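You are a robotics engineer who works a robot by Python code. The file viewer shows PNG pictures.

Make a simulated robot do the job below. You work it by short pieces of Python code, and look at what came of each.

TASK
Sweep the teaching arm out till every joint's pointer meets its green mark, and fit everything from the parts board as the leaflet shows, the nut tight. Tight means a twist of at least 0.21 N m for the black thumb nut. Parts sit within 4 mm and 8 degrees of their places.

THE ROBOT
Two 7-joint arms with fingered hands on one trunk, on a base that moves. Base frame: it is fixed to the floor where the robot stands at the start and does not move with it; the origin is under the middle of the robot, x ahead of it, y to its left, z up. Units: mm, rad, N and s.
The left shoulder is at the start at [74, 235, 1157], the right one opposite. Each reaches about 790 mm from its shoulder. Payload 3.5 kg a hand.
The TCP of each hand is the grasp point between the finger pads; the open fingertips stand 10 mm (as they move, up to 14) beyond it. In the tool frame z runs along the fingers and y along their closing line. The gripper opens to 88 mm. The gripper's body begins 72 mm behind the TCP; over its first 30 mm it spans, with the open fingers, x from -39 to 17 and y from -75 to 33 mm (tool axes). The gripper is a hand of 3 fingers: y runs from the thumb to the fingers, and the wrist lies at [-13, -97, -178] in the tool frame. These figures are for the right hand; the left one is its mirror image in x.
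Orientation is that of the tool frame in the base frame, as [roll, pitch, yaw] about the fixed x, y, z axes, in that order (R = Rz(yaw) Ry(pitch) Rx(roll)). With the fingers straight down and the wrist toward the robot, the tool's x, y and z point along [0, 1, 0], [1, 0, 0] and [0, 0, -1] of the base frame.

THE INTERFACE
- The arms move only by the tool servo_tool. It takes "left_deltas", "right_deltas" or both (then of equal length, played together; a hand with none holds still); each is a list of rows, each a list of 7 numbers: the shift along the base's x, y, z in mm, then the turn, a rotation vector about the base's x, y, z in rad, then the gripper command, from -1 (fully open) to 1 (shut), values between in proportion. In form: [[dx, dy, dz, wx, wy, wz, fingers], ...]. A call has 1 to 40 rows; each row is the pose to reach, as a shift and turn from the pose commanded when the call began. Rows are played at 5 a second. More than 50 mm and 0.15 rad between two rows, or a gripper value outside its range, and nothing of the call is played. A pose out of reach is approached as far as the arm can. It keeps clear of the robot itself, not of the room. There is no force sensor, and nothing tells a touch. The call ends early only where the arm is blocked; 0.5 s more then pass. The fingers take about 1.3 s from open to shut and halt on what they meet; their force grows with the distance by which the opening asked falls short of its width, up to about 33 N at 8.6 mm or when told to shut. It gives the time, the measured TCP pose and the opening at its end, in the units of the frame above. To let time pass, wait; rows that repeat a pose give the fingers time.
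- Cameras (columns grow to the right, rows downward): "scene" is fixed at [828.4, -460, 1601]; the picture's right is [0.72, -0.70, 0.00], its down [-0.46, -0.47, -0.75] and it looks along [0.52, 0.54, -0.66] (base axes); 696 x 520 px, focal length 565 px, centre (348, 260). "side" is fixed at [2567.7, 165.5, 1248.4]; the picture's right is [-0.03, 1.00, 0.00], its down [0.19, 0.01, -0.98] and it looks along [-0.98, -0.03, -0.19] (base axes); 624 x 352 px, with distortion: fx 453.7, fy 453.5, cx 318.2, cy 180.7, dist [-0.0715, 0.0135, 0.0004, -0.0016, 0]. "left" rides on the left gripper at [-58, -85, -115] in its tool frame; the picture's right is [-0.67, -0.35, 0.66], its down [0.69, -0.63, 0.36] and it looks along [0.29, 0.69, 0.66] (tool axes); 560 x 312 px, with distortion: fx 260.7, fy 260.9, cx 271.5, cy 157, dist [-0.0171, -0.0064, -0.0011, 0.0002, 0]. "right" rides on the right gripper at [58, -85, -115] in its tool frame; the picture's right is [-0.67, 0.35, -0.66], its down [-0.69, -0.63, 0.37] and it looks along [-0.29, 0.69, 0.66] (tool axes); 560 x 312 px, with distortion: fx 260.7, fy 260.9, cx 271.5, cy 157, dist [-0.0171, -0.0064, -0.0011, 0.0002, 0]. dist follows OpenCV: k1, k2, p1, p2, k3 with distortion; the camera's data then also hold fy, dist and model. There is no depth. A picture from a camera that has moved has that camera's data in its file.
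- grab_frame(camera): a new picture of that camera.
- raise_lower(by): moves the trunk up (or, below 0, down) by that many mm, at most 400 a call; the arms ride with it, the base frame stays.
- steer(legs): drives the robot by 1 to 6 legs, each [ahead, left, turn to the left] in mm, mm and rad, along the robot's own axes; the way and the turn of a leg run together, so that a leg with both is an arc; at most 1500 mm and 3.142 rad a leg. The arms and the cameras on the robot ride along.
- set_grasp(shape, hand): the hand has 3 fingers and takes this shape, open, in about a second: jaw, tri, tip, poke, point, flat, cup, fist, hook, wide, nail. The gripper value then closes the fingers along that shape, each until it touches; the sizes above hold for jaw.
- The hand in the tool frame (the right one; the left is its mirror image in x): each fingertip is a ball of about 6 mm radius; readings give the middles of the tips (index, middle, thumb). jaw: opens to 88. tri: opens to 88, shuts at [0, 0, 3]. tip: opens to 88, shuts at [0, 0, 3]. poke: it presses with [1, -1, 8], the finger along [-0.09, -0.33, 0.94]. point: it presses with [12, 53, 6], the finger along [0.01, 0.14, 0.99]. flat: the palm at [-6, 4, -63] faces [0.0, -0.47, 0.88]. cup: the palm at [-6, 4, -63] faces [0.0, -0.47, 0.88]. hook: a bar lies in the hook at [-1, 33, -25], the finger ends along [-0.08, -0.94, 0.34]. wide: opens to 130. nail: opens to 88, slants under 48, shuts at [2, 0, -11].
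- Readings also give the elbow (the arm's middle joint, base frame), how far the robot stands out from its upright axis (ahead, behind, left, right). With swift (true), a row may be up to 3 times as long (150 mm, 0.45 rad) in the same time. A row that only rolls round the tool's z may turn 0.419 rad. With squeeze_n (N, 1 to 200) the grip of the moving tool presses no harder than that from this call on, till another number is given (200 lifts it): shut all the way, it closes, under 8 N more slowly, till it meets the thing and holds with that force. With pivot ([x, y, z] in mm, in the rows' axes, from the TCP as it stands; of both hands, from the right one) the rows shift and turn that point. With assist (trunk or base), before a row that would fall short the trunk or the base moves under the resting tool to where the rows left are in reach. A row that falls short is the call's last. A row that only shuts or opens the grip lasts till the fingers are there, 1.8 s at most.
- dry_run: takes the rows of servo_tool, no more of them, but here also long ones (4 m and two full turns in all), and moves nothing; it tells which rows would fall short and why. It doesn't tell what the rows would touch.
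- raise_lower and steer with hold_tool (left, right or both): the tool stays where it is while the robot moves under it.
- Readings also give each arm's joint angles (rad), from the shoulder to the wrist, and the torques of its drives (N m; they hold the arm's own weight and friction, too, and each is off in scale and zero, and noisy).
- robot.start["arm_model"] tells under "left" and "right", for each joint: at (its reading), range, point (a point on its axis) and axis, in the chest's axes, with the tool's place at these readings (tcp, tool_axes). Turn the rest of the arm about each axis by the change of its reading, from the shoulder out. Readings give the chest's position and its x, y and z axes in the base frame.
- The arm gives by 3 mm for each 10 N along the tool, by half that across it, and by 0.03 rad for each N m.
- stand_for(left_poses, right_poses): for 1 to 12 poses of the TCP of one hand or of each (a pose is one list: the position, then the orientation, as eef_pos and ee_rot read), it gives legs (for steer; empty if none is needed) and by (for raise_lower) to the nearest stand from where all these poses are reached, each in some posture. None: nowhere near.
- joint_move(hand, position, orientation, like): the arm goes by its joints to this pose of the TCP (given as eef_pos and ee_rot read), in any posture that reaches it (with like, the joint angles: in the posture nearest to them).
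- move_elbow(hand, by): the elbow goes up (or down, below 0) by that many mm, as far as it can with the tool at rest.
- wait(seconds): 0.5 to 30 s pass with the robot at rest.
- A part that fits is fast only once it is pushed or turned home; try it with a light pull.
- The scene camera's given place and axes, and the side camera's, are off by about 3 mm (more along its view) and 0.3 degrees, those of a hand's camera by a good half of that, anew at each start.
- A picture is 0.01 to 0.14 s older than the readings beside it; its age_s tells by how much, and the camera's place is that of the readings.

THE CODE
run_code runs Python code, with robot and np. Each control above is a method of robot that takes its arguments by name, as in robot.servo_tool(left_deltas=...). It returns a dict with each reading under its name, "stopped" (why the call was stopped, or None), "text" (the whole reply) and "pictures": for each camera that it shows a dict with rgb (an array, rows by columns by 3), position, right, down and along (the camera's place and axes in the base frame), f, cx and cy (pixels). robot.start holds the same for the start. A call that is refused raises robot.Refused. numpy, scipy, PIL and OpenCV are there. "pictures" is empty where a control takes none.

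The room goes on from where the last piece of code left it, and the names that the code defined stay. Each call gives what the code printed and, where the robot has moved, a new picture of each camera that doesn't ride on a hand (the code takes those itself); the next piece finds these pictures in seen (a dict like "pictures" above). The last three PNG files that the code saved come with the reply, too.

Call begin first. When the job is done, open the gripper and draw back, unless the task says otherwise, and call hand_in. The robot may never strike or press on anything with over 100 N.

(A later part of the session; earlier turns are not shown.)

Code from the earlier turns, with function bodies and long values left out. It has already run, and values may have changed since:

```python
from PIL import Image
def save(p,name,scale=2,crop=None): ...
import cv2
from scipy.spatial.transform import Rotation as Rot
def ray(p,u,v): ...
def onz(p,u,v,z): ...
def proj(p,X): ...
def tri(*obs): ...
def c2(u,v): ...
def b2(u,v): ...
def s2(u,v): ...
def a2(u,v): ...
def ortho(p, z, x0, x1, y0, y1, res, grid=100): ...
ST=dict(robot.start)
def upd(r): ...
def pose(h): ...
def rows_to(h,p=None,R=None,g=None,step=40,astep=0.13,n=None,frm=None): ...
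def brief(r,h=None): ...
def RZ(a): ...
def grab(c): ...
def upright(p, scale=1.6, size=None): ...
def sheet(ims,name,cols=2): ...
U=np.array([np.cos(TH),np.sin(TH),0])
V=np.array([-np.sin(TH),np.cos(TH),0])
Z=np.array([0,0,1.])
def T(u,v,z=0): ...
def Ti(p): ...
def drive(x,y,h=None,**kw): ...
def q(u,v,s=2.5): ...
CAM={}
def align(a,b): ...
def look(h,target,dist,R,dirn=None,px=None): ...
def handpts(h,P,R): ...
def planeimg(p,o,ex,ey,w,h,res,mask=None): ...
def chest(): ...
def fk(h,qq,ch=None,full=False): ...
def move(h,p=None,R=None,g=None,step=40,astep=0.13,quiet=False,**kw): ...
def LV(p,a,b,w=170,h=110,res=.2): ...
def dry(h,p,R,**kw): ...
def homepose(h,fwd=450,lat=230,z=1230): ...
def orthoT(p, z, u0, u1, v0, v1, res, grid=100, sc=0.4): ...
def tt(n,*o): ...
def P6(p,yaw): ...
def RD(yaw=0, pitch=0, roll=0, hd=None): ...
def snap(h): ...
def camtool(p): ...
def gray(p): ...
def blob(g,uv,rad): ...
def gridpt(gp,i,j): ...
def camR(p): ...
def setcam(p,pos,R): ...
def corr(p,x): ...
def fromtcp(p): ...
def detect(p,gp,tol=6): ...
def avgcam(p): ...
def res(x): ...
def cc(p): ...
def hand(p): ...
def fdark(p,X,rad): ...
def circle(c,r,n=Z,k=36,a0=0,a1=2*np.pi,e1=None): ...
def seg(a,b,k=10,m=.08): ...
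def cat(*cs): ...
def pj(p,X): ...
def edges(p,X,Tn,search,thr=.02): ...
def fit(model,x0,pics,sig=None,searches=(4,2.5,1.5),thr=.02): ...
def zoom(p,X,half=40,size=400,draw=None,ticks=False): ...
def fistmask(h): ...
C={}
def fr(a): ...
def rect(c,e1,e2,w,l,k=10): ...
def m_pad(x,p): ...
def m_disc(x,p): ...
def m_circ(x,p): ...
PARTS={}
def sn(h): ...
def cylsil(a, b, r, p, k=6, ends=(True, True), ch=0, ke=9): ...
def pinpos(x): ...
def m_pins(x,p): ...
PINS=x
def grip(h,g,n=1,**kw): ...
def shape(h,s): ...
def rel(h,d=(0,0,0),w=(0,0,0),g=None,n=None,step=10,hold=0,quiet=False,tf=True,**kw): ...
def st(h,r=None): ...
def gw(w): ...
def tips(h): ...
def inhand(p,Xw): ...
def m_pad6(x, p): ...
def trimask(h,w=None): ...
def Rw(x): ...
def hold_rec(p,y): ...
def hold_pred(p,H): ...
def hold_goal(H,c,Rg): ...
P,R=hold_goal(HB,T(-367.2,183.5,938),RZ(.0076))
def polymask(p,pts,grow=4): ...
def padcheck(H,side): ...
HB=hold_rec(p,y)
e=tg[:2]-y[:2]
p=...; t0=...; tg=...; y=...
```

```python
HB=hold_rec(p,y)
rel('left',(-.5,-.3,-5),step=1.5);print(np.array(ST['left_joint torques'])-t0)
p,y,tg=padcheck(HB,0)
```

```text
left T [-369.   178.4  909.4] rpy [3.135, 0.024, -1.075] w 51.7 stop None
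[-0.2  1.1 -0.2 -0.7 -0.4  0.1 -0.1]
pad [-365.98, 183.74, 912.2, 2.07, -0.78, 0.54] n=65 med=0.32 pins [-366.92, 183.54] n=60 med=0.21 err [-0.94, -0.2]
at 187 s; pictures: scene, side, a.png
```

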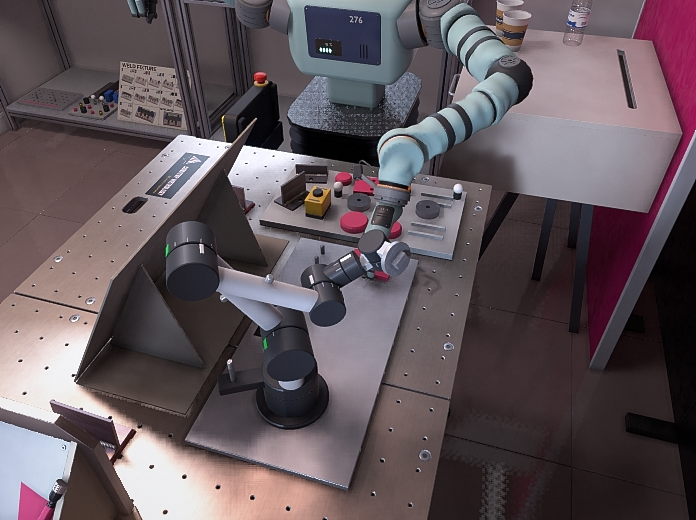

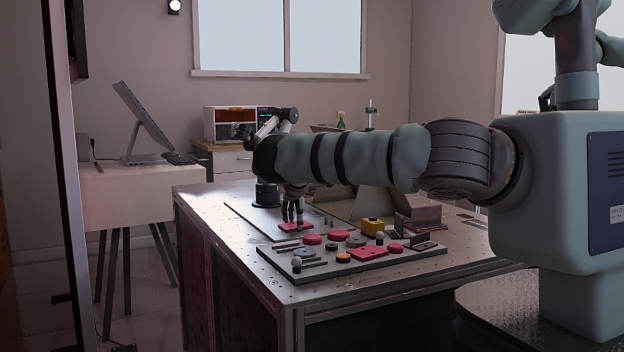

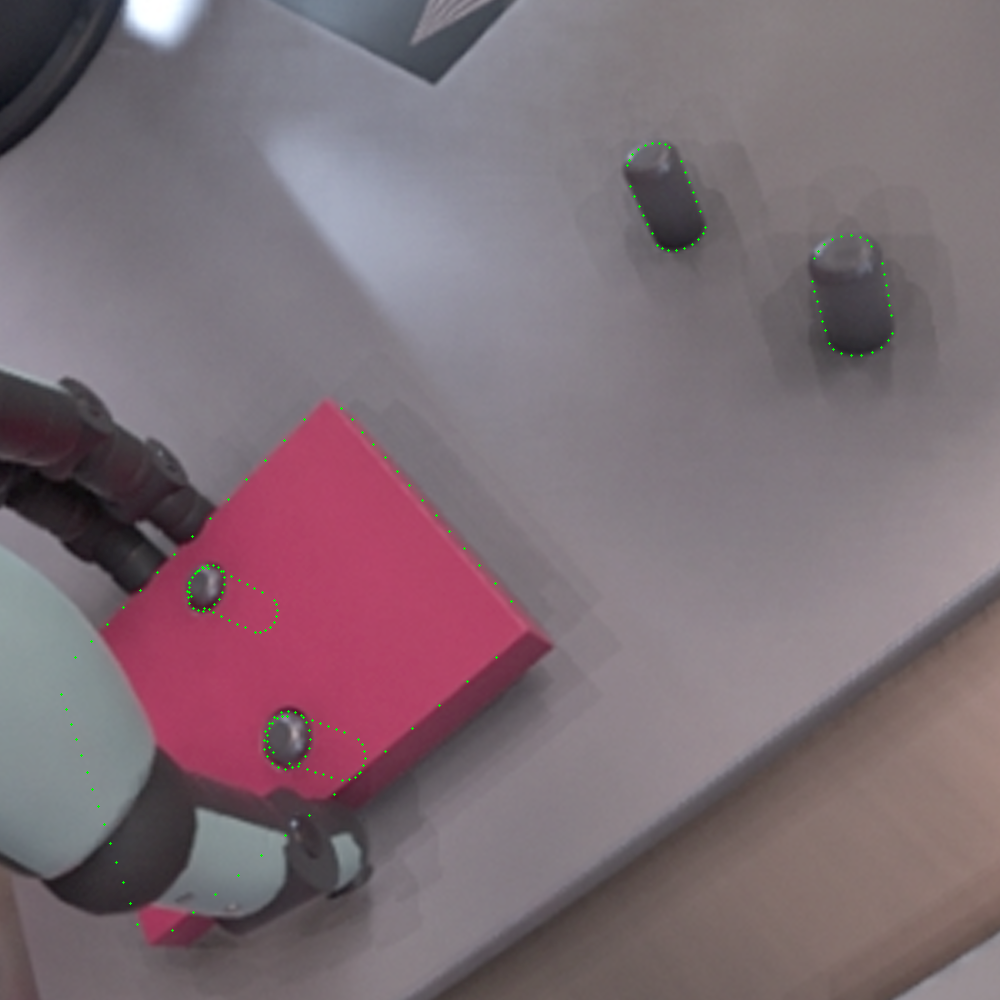

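```python
rel('left',(0,0,-9),step=1.5);print(np.array(ST['left_joint torques'])-t0)
p,y,tg=padcheck(HB,0)
grip('left',gw(70),1)
rel('left',(0,0,30),step=10)
p=sn('left');p['mask']=trimask('left')
y=fit(m_pad6,[-367,183.5,903,0,0,.4],[p],sig=[.7,.7,3,2,2,2]);print(np.round(y,2),fit.info)
Image.fromarray(zoom(p,(370,160),150,1000,m_pad6(y,p)[0])).save('a.png')
```

```text
left T [-369.   178.7  901.9] rpy [3.135, 0.024, -1.075] w 53.9 stop None
[-2.5 -0.2 -1.8 -0.3  0.  -0.  -0.1]
pad [-367.08, 183.78, 902.39, 0.14, 0.15, 0.05] n=63 med=0.17 pins [-366.16, 183.53] n=60 med=0.22 err [0.92, -0.25]
left T [-370.   177.9  931.3] rpy [3.133, 0.026, -1.073] w 70.9 stop None
[-367.1  184.3  904.2   -0.3    0.1   -1.2] n=79 med=0.16
at 191 s; pictures: scene, side, a.png
```

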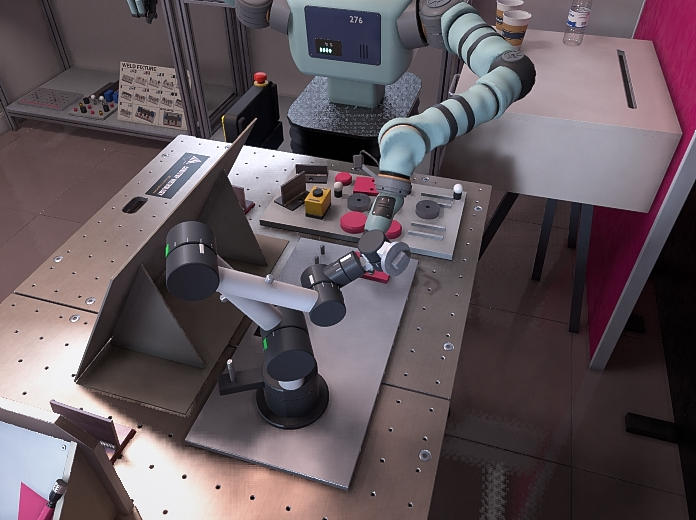

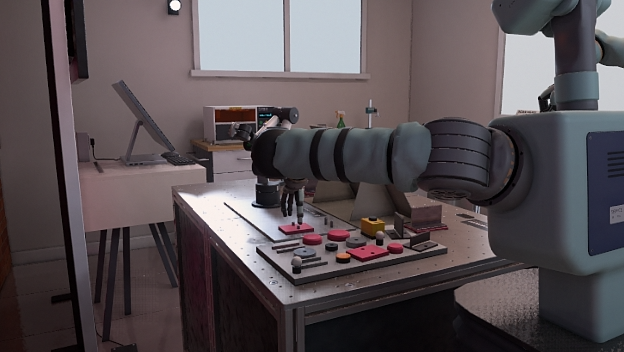

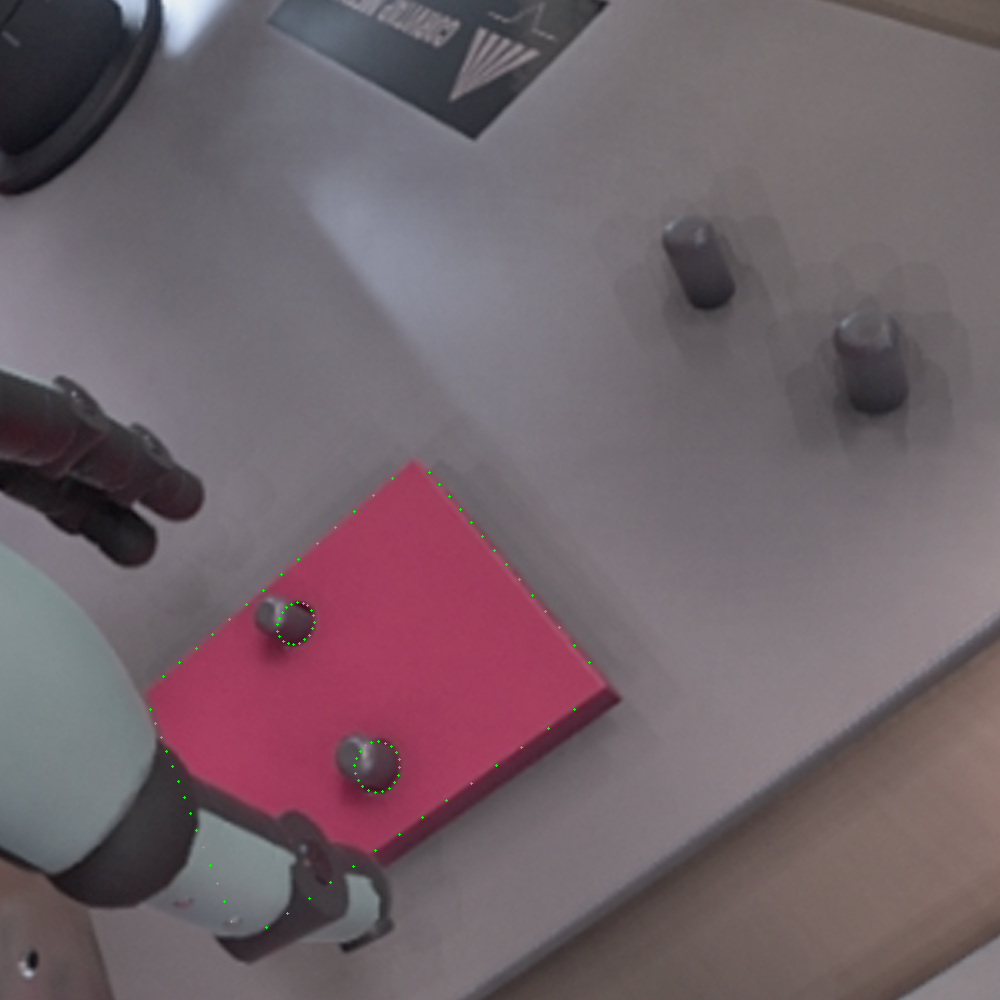

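```python
rel('left',(0,0,40),step=20,quiet=True)
x=PARTS['padA'];e1,e2=fr(x[3]/50)
grip('left',gw(65))
P=T(x[0],x[1],935)-e2*4+e1*1;R=RD(x[3]/50)
print(dry('left',P+Z*35,R));move('left',P+Z*35,R);move('left',P,R)
p=sn('left');p['mask']=trimask('left')
y=fit(m_pad6,[x[0],x[1],905.5,0,0,x[3]],[p],sig=[3,3,.3,.01,.01,2]);print(np.round(y,2),fit.info,Ti(p['P']))
print(dry('left',P-Z*31,R))
tp=tips('left');tp[:,2]=902
Image.fromarray(zoom(p,(350,170),150,1000,np.r_[m_pad6(y,p)[0],np.concatenate([circle(t,6,k=12)[0] for t in tp])])).save('a.png')
```

```text
every row is in reach
t=194.6 stopped=None | left [1597.7, 242.8, 969.6] [-3.141, 0.002, -0.923] w=66.1
t=195.4 stopped=None | left [1596.5, 242.7, 935.5] [-3.136, 0.0, -0.926] w=66.1
[-113.6  248.7  906.2    0.     0.     7.6] n=76 med=0.12 [-112.9  245.6  934.7]
every row is in reach
at 195 s; pictures: scene, side, a.png
```

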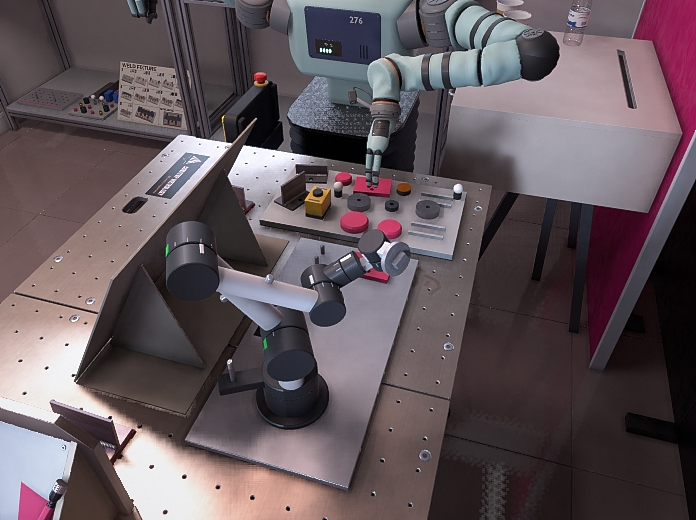

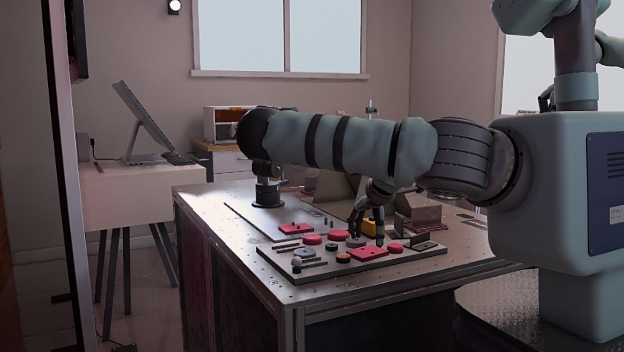

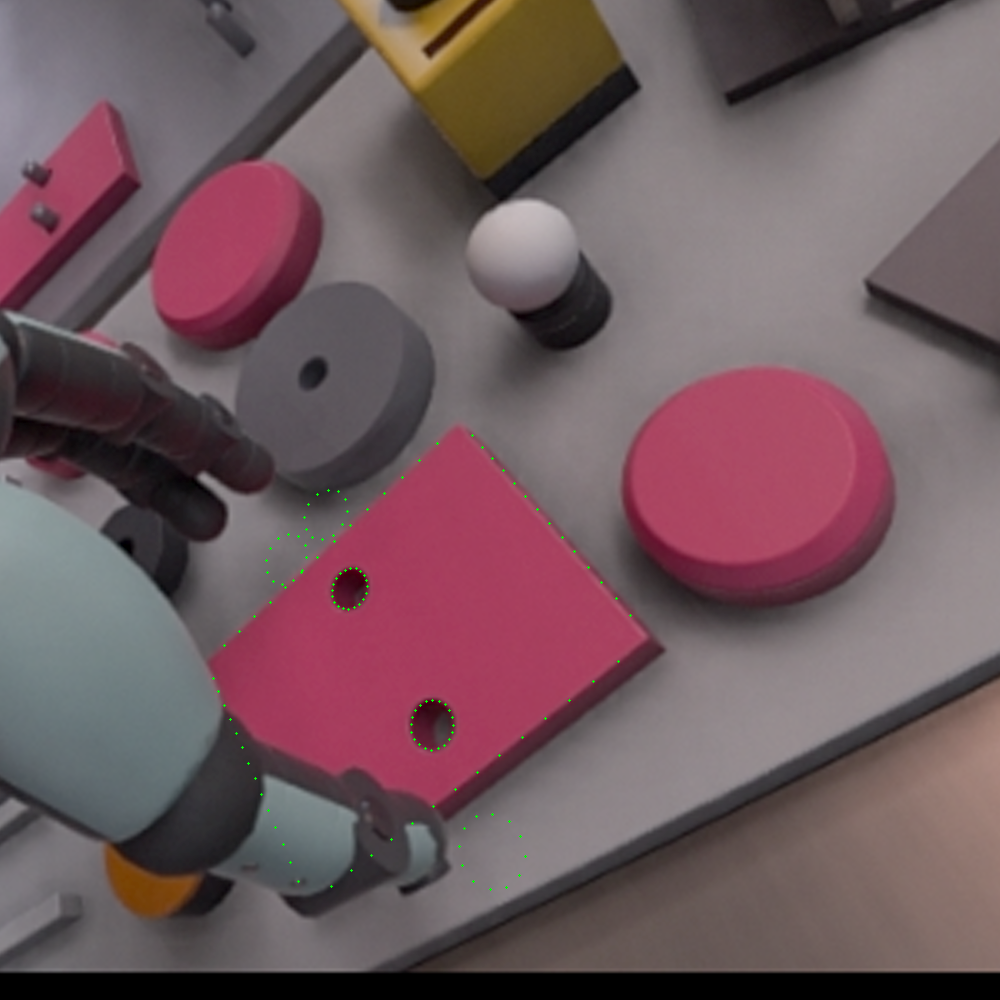

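```python
rel('left',(0,-1,-30.5),step=7,hold=1)
grip('left',1,squeeze_n=8);st('left');print(ST['left_fingertips'])
rel('left',(0,0,24),step=6);print(ST['left_fingertips'])
p=sn('left');p['mask']=trimask('left')
y=fit(m_pad6,[-113.6,248.7,929,0,0,7.6],[p],sig=[5,5,3,3,3,3],searches=(8,5,3,1.5));print(np.round(y,2),fit.info,Ti(p['P']))
Image.fromarray(zoom(p,T(*y[:3]),110,800,np.r_[m_pad6(y,p)[0],tips('left')])).save('a.png')
```

```text
left T [-113.4  244.2  905.8] rpy [-3.138, 0.0, -0.926] w 66.1 stop None
left T [-113.2  244.1  905.9] rpy [-3.138, 0.0, -0.926] w 56.6 stop None
[[-7.0, 34.1, 3.1], [7.0, 34.3, 2.9], [-0.4, -34.8, 3.5]]
left T [-112.4  244.8  928.6] rpy [-3.138, 0.001, -0.926] w 53.2 stop None
[[-7.9, 32.7, 3.0], [7.3, 32.8, 2.9], [0.0, -32.8, 2.7]]
[-111.9  249.5  931.4   -1.    -0.6    7.8] n=59 med=0.11 [-112.9  245.   928.9]
at 199 s; pictures: scene, side, a.png
```

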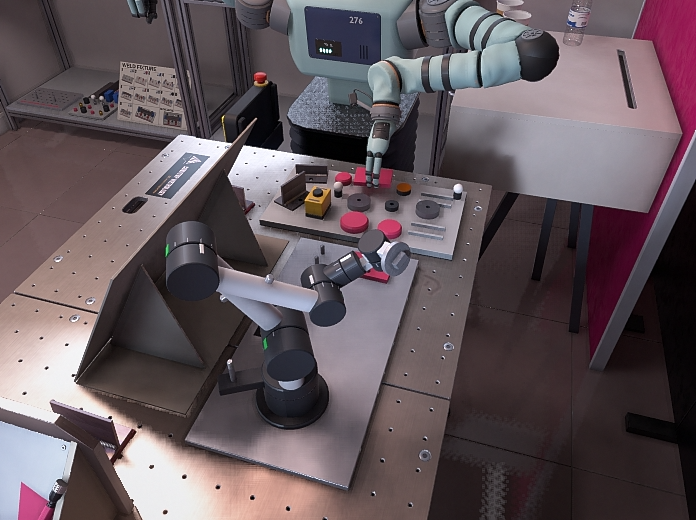

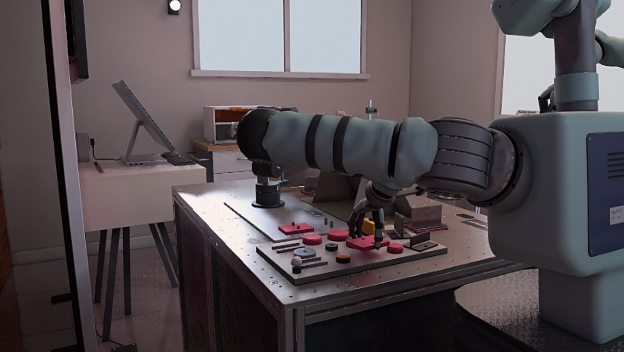

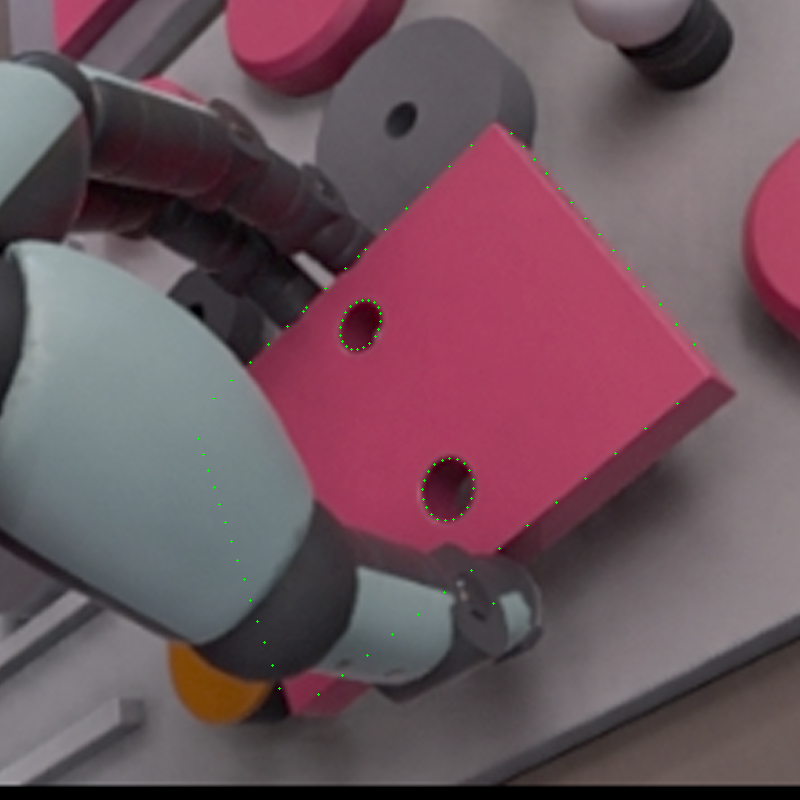

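```python
HA=hold_rec(p,y)
rel('left',(0,0,45),step=15,quiet=True)
P,R=hold_goal(HA,T(-367.4,283.4,948),RZ(.0076))
move('left',P+Z*28-V*30,R);move('left',P,R)
def m_pins1(x,p): return cat(*[cylsil(c+Z*x[4],c+Z*x[5],x[6],p,ch=1.5) for c in pinpos(x)[2:]])
m_pins_all=m_pins;m_pins=m_pins1
p,y,tg=padcheck(HA,1)
```

```text
t=202.0 stopped=None | left [1368.6, 125.0, 972.9] [3.133, 0.024, -1.075] w=52.3
t=202.9 stopped=None | left [1353.4, 151.9, 944.9] [3.133, 0.024, -1.075] w=52.3
pad [-367.08, 284.86, 947.19, -0.47, -0.42, 0.82] n=59 med=0.16 pins [-367.09, 284.0] n=15 med=0.20 err [-0.01, -0.86]
at 203 s; pictures: scene, side, a.png
```

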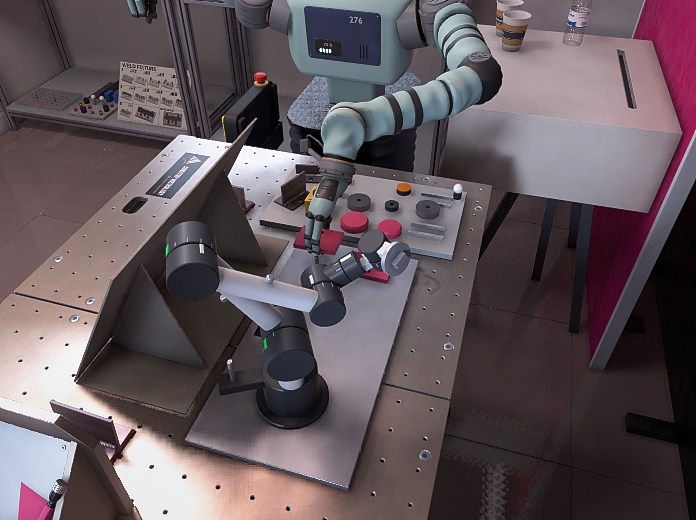

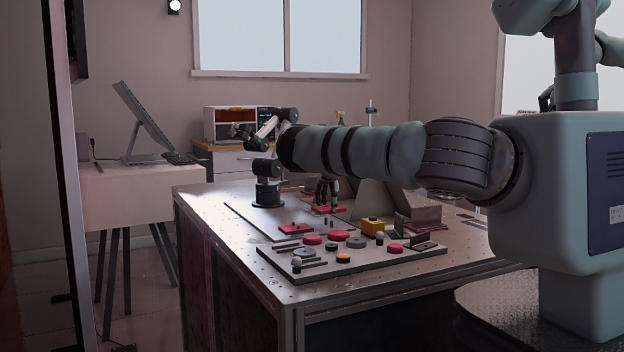

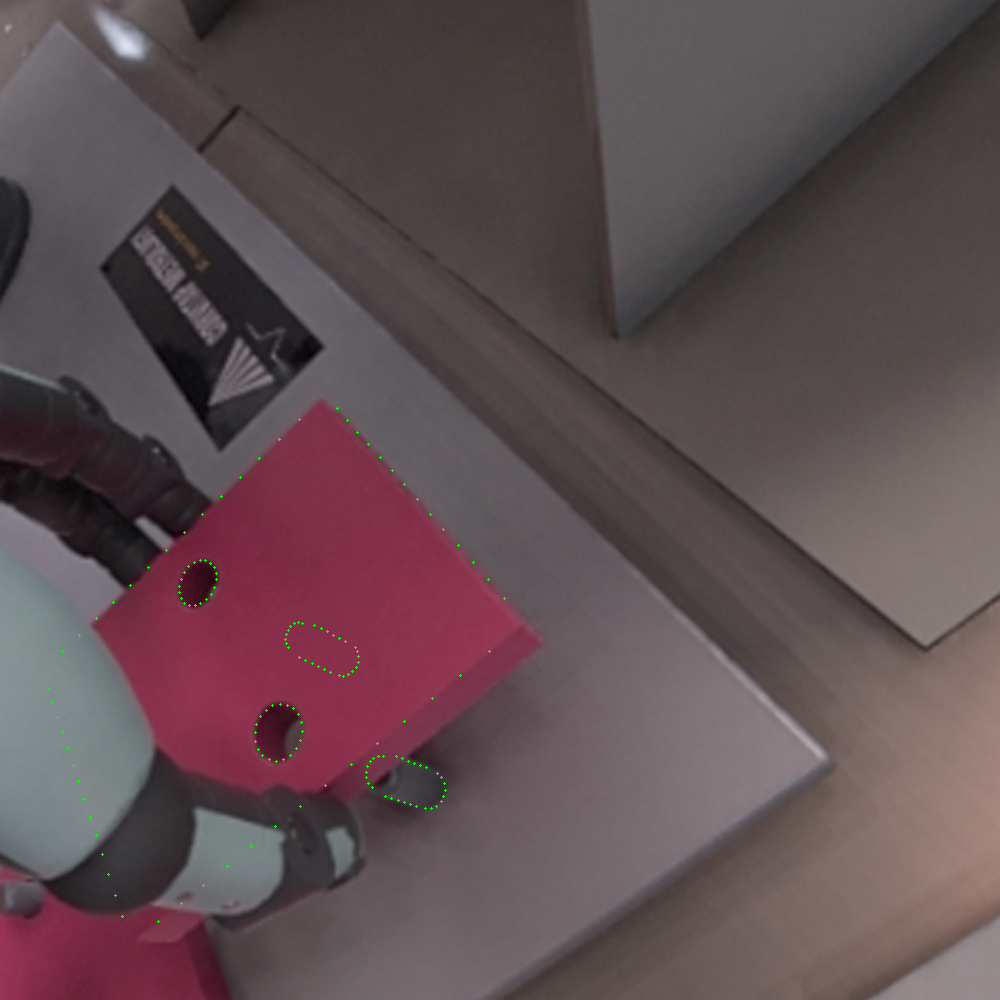

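```python
HA=hold_rec(p,y)
rel('left',(-0.2,-0.7,-22),w=(.006,.006,-0.008),step=6)
p,y,tg=padcheck(HA,1)
e=np.array([-367.2,283.5])-y[:2];print(e)
if np.linalg.norm(e)<2:
    rel('left',(e[0]*.5,e[1]*.5,-2),n=2);t0=np.array(ST['left_joint torques'])
    rel('left',(0,0,-8),step=1.5);print(np.array(ST['left_joint torques'])-t0)
    p,y,tg=padcheck(HA,1)
```

```text
left T [-370.2  279.2  923.9] rpy [3.135, 0.024, -1.083] w 52.3 stop None
pad [-368.7, 283.3, 925.99, -0.73, -0.32, 0.62] n=60 med=0.14 pins [-367.62, 283.3] n=0 med=-1.00 err [1.08, -0.0]
[1.5 0.2]
left T [-368.7  278.3  921.9] rpy [3.135, 0.024, -1.083] w 52.3 stop None
left T [-368.3  279.6  913.4] rpy [3.135, 0.024, -1.083] w 52.2 stop None
[ 0.  -0.1  0.  -0.2 -0.2  0.1  0.1]
pad [-367.13, 283.64, 915.37, -0.27, -0.51, 0.63] n=59 med=0.20 pins [-367.62, 283.3] n=0 med=-1.00 err [-0.5, -0.34]
at 206 s; pictures: scene, side, a.png
```

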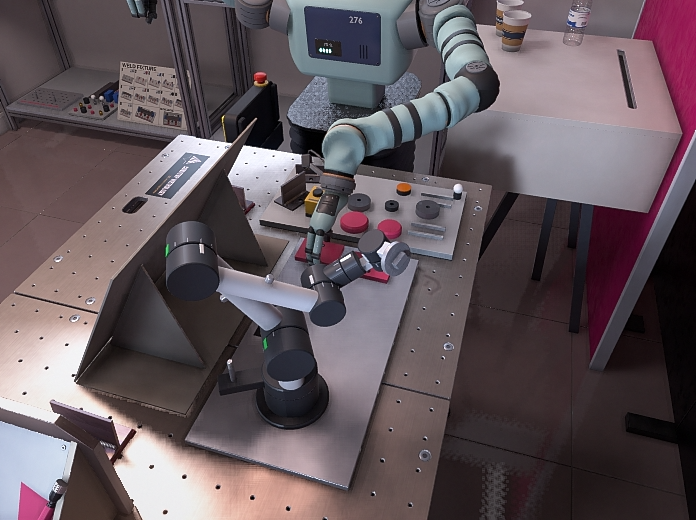

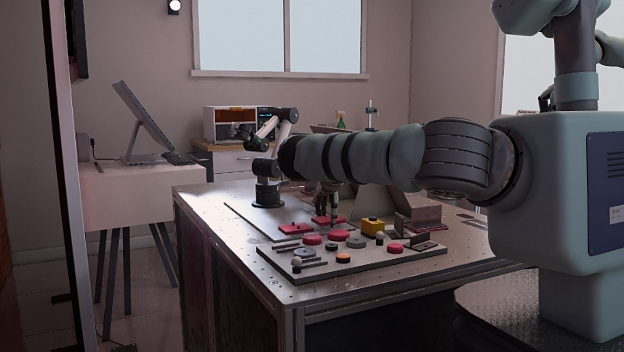

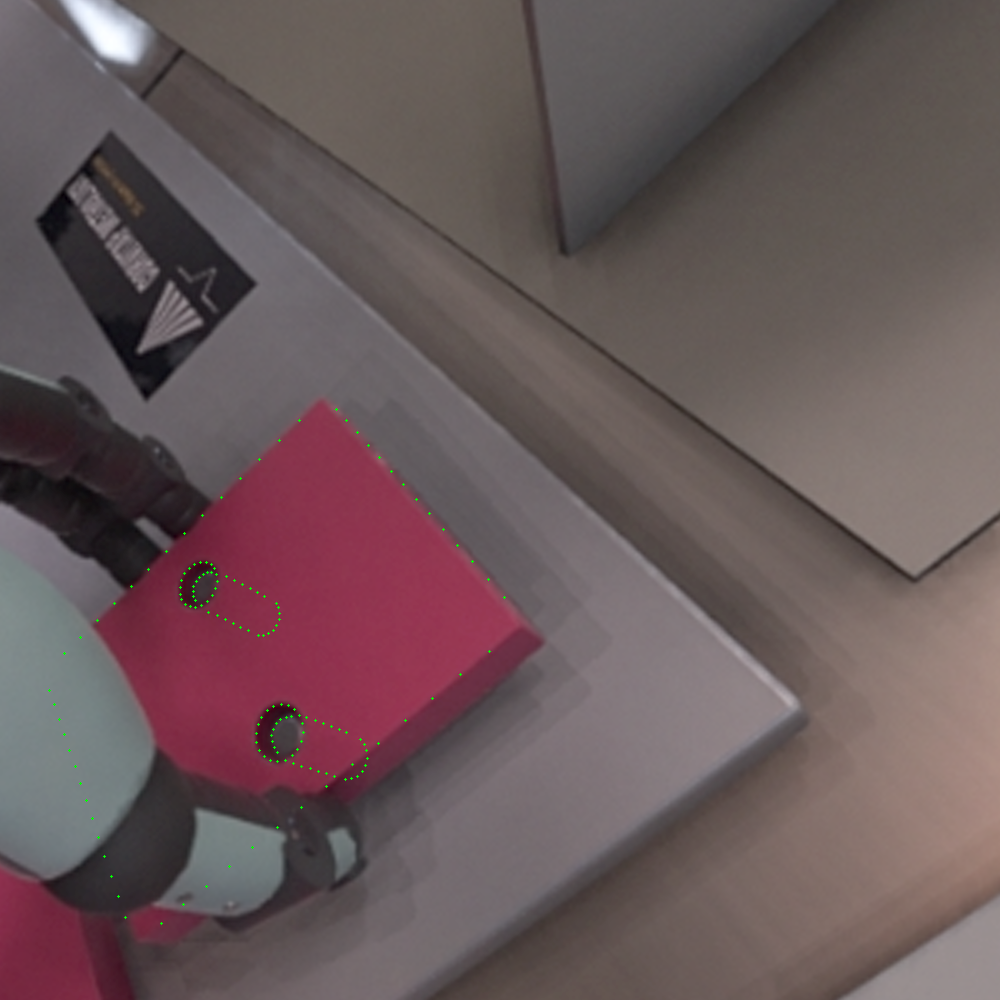

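```python
rel('left',(0,0,-12.5),step=2)
grip('left',gw(70),1)
rel('left',(0,0,60),step=15)
p=sn('left');p['mask']=trimask('left')
y=fit(m_pad6,[-367,283.5,903,0,0,.4],[p],sig=[.7,.7,3,2,2,2]);print(np.round(y,2),fit.info)
ims=[zoom(p,T(*y[:3]),80,500,m_pad6(y,p)[0])]
def m_T(x,p):
    c=T(*x[:3]);e1,e2=fr(x[3]/50)
    return cat(rect(c,e1,e2,x[4],x[5]),circle(c+e1*17,4.4,k=16),circle(c-e1*17,4.4,k=16),rect(c+Z*x[6],e1,e2,x[7],x[5],8))
def corners(p,uvs,z): return np.array([Ti(onz(p,u,v,z)) for u,v in uvs])
def c5(u,v): return (260+(u+.5)/5-.5,(v+.5)/5-.5)
def c4(u,v): return (250+(u+.5)/4-.5,(v+.5)/4-.5)
hs=[tri((C[2],*c5(881,643)),(C[3],*c4(666,398)))[0],tri((C[2],*c5(1102,749)),(C[3],*c4(852,336)))[0],tri((C[2],*c5(1160,434)),(C[3],*c4(690,165)))[0],tri((C[2],*c5(455,45)),(C[3],*c4(148,305)))[0]]
print([Ti(h) for h in hs],corners(C[2],[c5(682,285),c5(503,384)],899.5))
a=corners(C[2],[c5(881,643),c5(1102,749)],899.5);c=a.mean(0);d=a[1]-a[0]
xs=fit(m_T,[c[0],c[1],899.5,np.arctan2(d[1],d[0])*50,52,70,Ti(hs[2])[2]-899.5,4],[C[2],C[3],C[15],C[11]]);print(xs,fit.info)
a=corners(C[2],[c5(503,384),c5(682,285)],899.5);c=a.mean(0);d=a[1]-a[0]
xt=fit(m_T,[c[0],c[1],899.5,np.arctan2(d[1],d[0])*50,52,70,Ti(hs[3])[2]-899.5,4],[C[2],C[3],C[11]]);print(xt,fit.info)
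for x in(xs,xt):
    for i in(2,3): ims.append(zoom(C[i],T(*x[:3]),75,500,m_T(x,C[i])[0]))
sheet(ims,'a.png',3)
```

```text
left T [-368.8  278.9  901.4] rpy [3.135, 0.024, -1.083] w 51.9 stop None
left T [-369.3  279.4  962.6] rpy [3.135, 0.024, -1.083] w 68.1 stop None
[-367.7  283.4  905.4    0.2   -0.1    0.5] n=83 med=0.19
[array([-126.2,  389.5,  902.7]), array([-93.4, 397.5, 902.3]), array([-118.3,  428. ,  926.9]), array([-236.6,  412.5,  948.1])] [[-199.2  416.7  899.5]
 [-211.4  384.   899.5]]
[-109.7  394.   901.2   12.3   54.8   71.3   25.8    5.5] n=339 med=0.38
[-204.   399.7  900.3   60.8   54.9   71.8   48.4    5.1] n=262 med=0.34
at 210 s; pictures: scene, side, a.png
```

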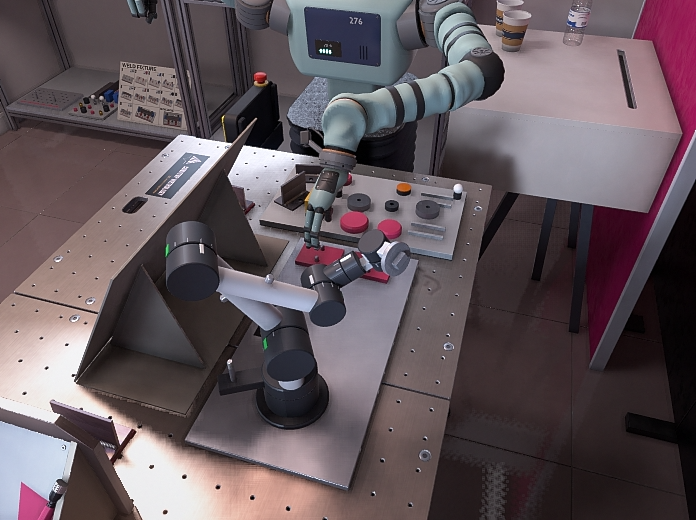

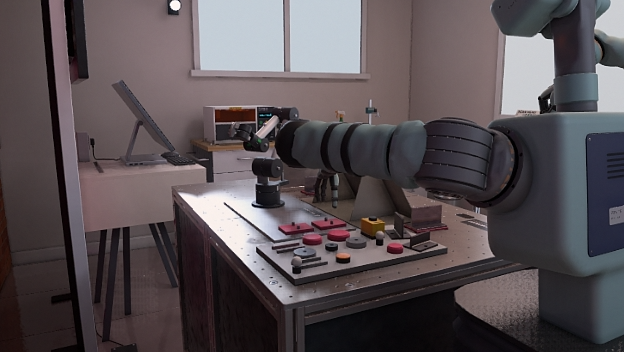

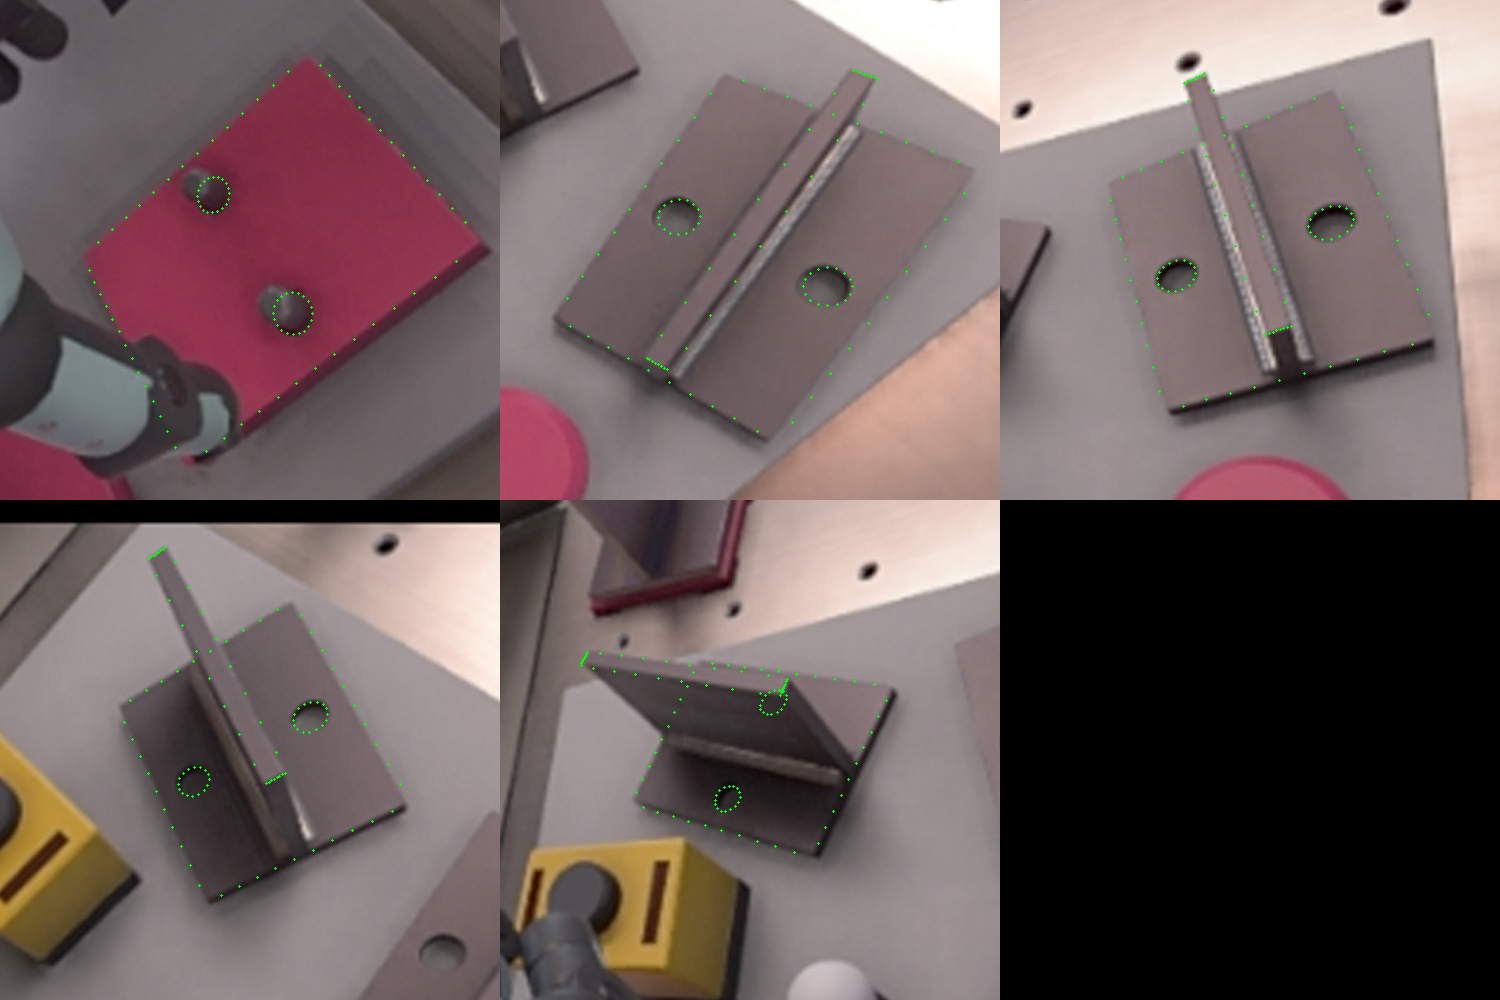

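```python
rel('left',(60,0,50),step=30,quiet=True)
grip('left',gw(28))
x=xt
for yaw in(x[3]/50,x[3]/50-np.pi):
    print(yaw,dry('left',T(x[0],x[1],1000),RD(yaw)))
```

```text
1.2150192646593025 every row is in reach
-1.9265733889304906 every row is in reach
at 213 s; pictures: scene, side
```

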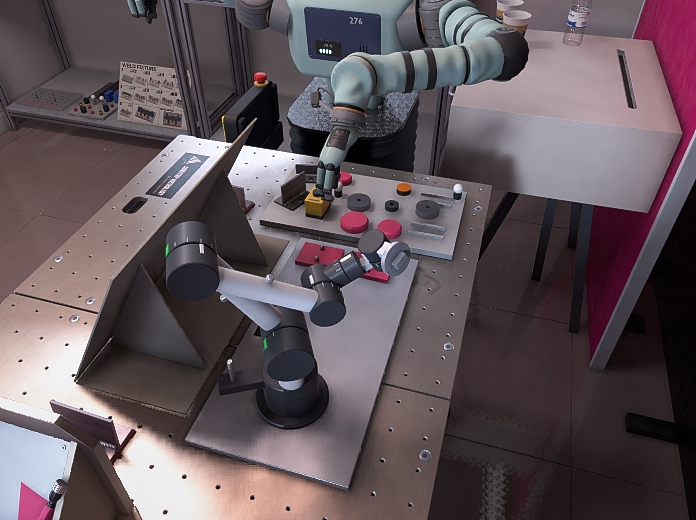

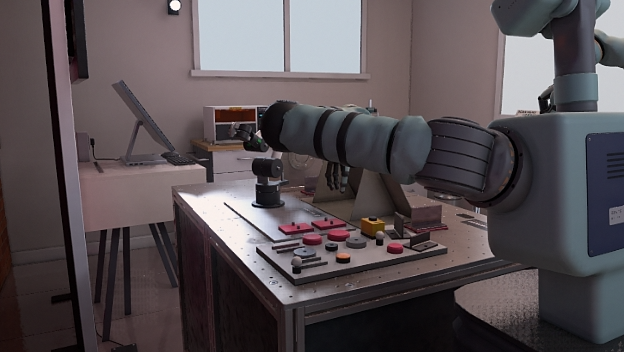

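```python
x=xt;R=RD(x[3]/50)
move('left',T(x[0],x[1],1010),R);move('left',T(x[0],x[1],970),R)
def handmask(h):
    # polygon mask from the fingertip readings
    c=CAM[h];ft=np.array(ST[h+'_fingertips']);m=np.zeros((312,560),'u1')
    poly=np.array([(0,158),(45,180),(90,145),(135,122),(165,112),(200,107),(215,125),(235,180),(265,215),(272,262),(225,270),(168,235),(130,275),(100,312),(0,312)])
    kn=np.array([(205,122),(195,150),(250,245)])
    if h=='right': poly=np.stack([543-poly[:,0],poly[:,1]-5],1);kn=np.stack([543-kn[:,0],kn[:,1]-5],1)
    cv2.fillPoly(m,[poly],1);uv=pj(c,ft)
    for a,b,w in zip(kn,uv,(36,34,50)): cv2.line(m,tuple(map(int,a)),tuple(map(int,b)),1,w)
    return m>0
def snm(h):
    p=sn(h)
    if ST[h+'_shape']!='fist': p['mask']=handmask(h)
    return p
def mk_T6(hh):
    def m(x,p):
        c=T(*x[:3]);Rr=Rw(x);e1,e2,n=Rr@U,Rr@V,Rr@Z
        X,Tn=cat(rect(c,e1,e2,54.8,71.5,14),circle(c+e1*17,4.5,n,k=20,e1=e1),circle(c-e1*17,4.5,n,k=20,e1=e1),rect(c+n*hh,e1,e2,5.1,71.5,10))
        return X,Tn
    return m
def fitT(m,y0,p,sig,hh,**kw):
    # hide base edges that the web covers
    c=T(*y0[:3]);Rr=Rw(y0);e1,e2,n=Rr@U,Rr@V,Rr@Z
    web=np.array([c+e1*a*2.5+e2*b*35.7+n*d for a in(-1,1) for b in(-1,1) for d in(0,hh-3)])
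    p2=dict(p);mm=cv2.erode(polymask(p,web,0).astype('u1'),np.ones((5,5),'u1'))>0;p2['mask']=p['mask']|mm
    return fit(m,y0,[p2],sig=sig,**kw)
mTt=mk_T6(48.4);mTs=mk_T6(26)
p=snm('left');y=fitT(mTt,np.array([x[0],x[1],900.5,0,0,x[3]]),p,[3,3,.5,.01,.01,2],48.4);print(np.round(y,2),fit.info,Ti(p['P']))
Image.fromarray(zoom(p,(350,170),130,800,mTt(y,p)[0])).save('a.png')
d=y[:2]-Ti(p['P'])[:2]
if np.linalg.norm(d)<4:
    rel('left',(d[0],d[1],937-Ti(p['P'])[2]),step=8,hold=1)
    grip('left',1,squeeze_n=18);st('left');print(ST['left_fingertips'])
    rel('left',(0,0,20),step=5);print(ST['left_fingertips'])
    p=snm('left');y=fitT(mTt,y+[0,0,20,0,0,0],p,[3,3,2,3,3,3],48.4,searches=(6,4,2.5,1.5));print(np.round(y,2),fit.info,Ti(p['P']))
    Image.fromarray(zoom(p,(350,170),130,800,mTt(y,p)[0])).save('b.png')
```

```text
t=215.6 stopped=None | left [1441.3, 333.7, 1009.5] [3.137, -0.001, 0.145] w=28.2
t=216.3 stopped=None | left [1440.6, 335.7, 969.5] [-3.14, 0.004, 0.136] w=28.2
[-203.7  400.2  901.7    0.     0.    60.4] n=67 med=0.16 [-205.4  400.8  969.9]
left T [-201.6  401.1  936. ] rpy [-3.14, 0.004, 0.134] w 28.2 stop None
left T [-202.5  399.9  936.9] rpy [-3.14, 0.004, 0.134] w 2.4 stop None
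[[-7.3, 7.4, 2.9], [7.6, 7.0, 3.5], [0.1, -5.0, 2.2]]
left T [-202.3  401.3  958.3] rpy [-3.14, 0.004, 0.134] w 2.5 stop None
[[-5.8, 6.7, 3.7], [7.6, 7.0, 3.5], [0.1, -5.0, 2.2]]
[-202.6  403.6  923.4    0.2   -1.3   61.7] n=67 med=0.37 [-202.   401.3  958.2]
at 222 s; pictures: scene, side, a.png, b.png
```

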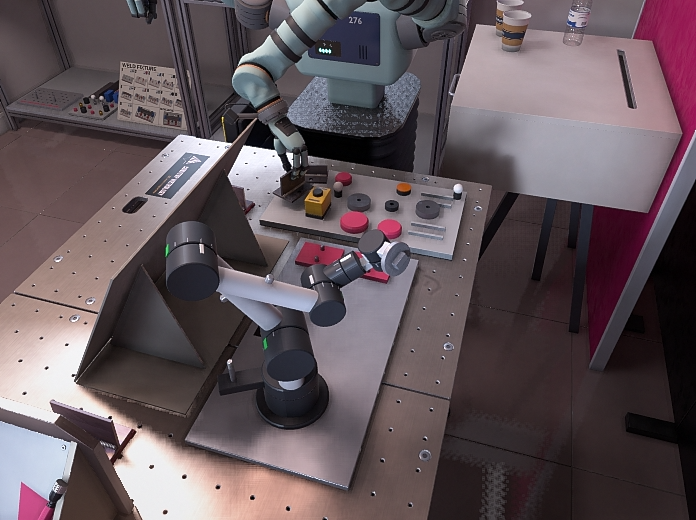

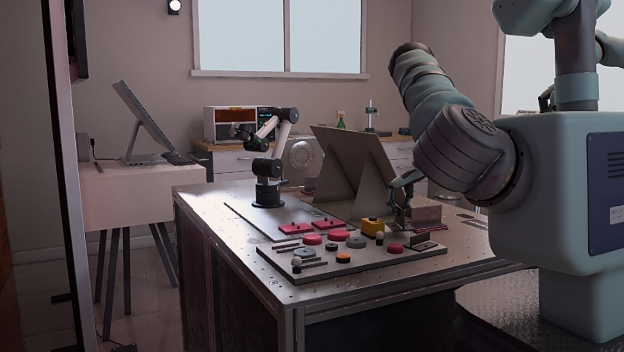

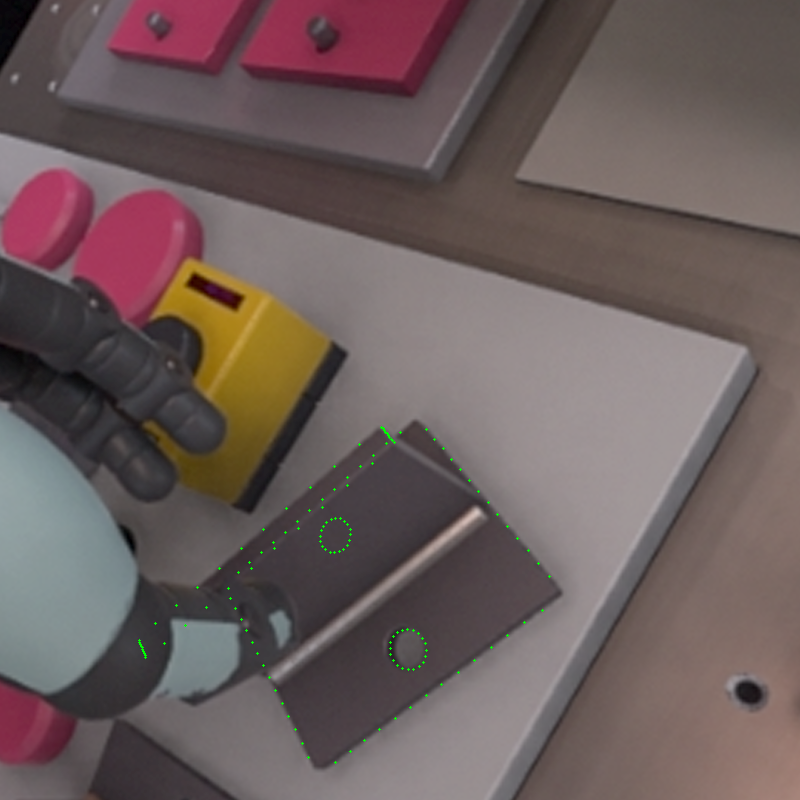

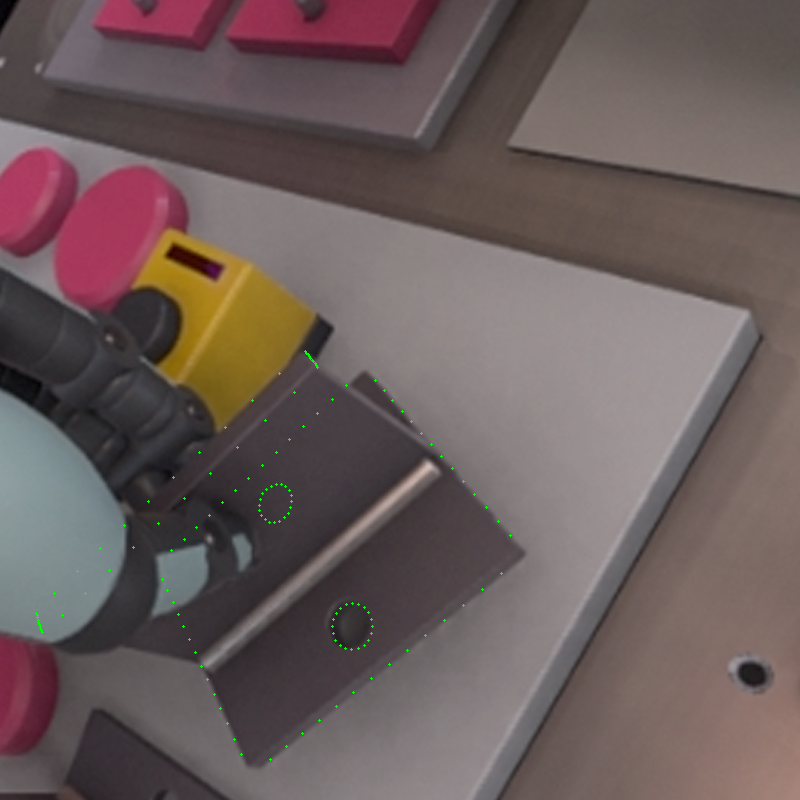

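```python
def boxedges(c,Rm,hs,p,k=10,skip=()):
    # visible edges of a box (centre c, axes = columns of Rm, half sizes hs); decided on the camera's side
    o=Rm.T@(p['position']-c);out=[]
    for ax in range(3):
        a,b=[i for i in range(3) if i!=ax]
        for sa in(-1,1):
            for sb in(-1,1):
                va=sa*o[a]-hs[a];vb=sb*o[b]-hs[b];D_=np.linalg.norm(o)
                if va<=0 and vb<=0: continue
                if va>0 and vb>0 and min(va*2*hs[b],vb*2*hs[a])/D_/D_*260<2.5: continue
                if (ax,sa,sb) in skip: continue
                m=np.zeros(3);m[a]=sa*hs[a];m[b]=sb*hs[b];d=np.zeros(3);d[ax]=hs[ax]
                out.append((ax,sa,sb,max(2,int(k*hs[ax]/max(hs)))))
    return out
def boxpts(c,Rm,hs,ed):
    out=[]
    for ax,sa,sb,k in ed:
        a,b=[i for i in range(3) if i!=ax];m=np.zeros(3);m[a]=sa*hs[a];m[b]=sb*hs[b];d=np.zeros(3);d[ax]=hs[ax]
        out.append(seg(c+Rm@(m-d),c+Rm@(m+d),k,.1))
    return cat(*out)
UVZ=np.stack([U,V,Z],1)
def hitbox(o,X,c,Rm,hs):
    a=Rm.T@(o-c);d=(X-o)@Rm;hs=np.array(hs)-.4
    with np.errstate(all='ignore'): t1=(-hs-a)/d;t2=(hs-a)/d
    lo=np.minimum(t1,t2).max(1);hi=np.maximum(t1,t2).min(1);return (lo<hi)&(lo<.995)
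def mk_T(hh,y0,p):
    def parts(x):
        c=T(*x[:3]);Rm=Rw(x)@UVZ;n=Rm[:,2];return c,Rm,(c-n*2.5,Rm,(27.4,35.8,2.5)),(c+n*hh/2,Rm,(2.5,35.8,hh/2))
    c,Rm,b1,b2=parts(y0);e1=boxedges(*b1,p,14);e2=[e for e in boxedges(*b2,p,14) if not(e[0]!=2 and e[2]==-1)]
    def full(x):
        c,Rm,b1,b2=parts(x);return cat(boxpts(*b1,e1),boxpts(*b2,e2),*[circle(c+s*Rm[:,0]*17,4.5,Rm[:,2],24,e1=Rm[:,0]) for s in(1,-1)])
    keep=~hitbox(p['position'],full(y0)[0],*b2)
    return lambda x,p=None:tuple(a[keep] for a in full(x))
mm=mk_T(48.4,y,p);y=fit(mm,y,[p],sig=[3,3,2,3,3,3],searches=(3,2,1.2),thr=.008);print(np.round(y,2),fit.info)
HT=hold_rec(p,y);print(HT[0])
rel('left',(0,0,55),step=15,quiet=True)
P,R=hold_goal(HT,T(-366.9,183.6,935),RZ(.0076))
move('left',T(-250,260,1015),R,step=30,astep=.1);move('left',P+Z*20,R,step=30);move('left',P,R)
def m_pinsTop(x,p,sel=(0,1,2,3)): return cat(*[cylsil(pinpos(x)[i]+Z*903.3,pinpos(x)[i]+Z*x[5],x[6],p,ch=1.5,k=4,ends=(False,True)) for i in sel])
def m_padref(x,p):
    y=PADREF+np.r_[x[0]-PINS[0],x[1]-PINS[1],0,0,0,0];return m_pad6(y,p)
def Tcheck(H,hh,sel):
    p=snm('left');y0=hold_pred(p,H);mm=mk_T(hh,y0,p)
    y=fit(mm,y0,[p],sig=[3,3,.7,2,2,2],searches=(3,2,1.2),thr=.008);i1=fit.info
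    p2=dict(p);pts=mm(y)[0];p2['mask']=p['mask']|polymask(p,pts,2)
    mp=lambda x,p:m_pinsTop(x,p,sel)
    x=fit(mp,PINS,[p2],sig=[2,2,.02,.01,.01,.01,.01],searches=(3,2,1.5),thr=.01)
    print('T',np.round(y,2).tolist(),i1,'pinshift',np.round(x[:2]-PINS[:2],2).tolist(),fit.info)
    Image.fromarray(zoom(p,(390,170),135,1000,np.r_[pts,mp(x,p)[0]])).save('a.png')
    return p,y,x[:2]-PINS[:2]
p,y,sh=Tcheck(HT,48.4,(2,3))
```

```text
[-202.5  400.9  920.6   -0.2   -1.8   61.9] n=75 med=0.31
[-0.1  0.6 37.6]
t=227.5 stopped=None | left [1465.8, 192.1, 1015.5] [3.122, 0.032, -1.09] w=2.3
t=229.1 stopped=None | left [1405.4, 67.3, 992.6] [3.117, 0.02, -1.101] w=2.3
t=229.8 stopped=None | left [1403.8, 69.0, 971.6] [3.115, 0.026, -1.092] w=2.3
T [-365.62, 184.03, 933.71, 0.84, -1.06, 0.34] n=75 med=0.32 pinshift [-0.23, 1.14] n=34 med=0.19
at 230 s; pictures: scene, side, a.png
```

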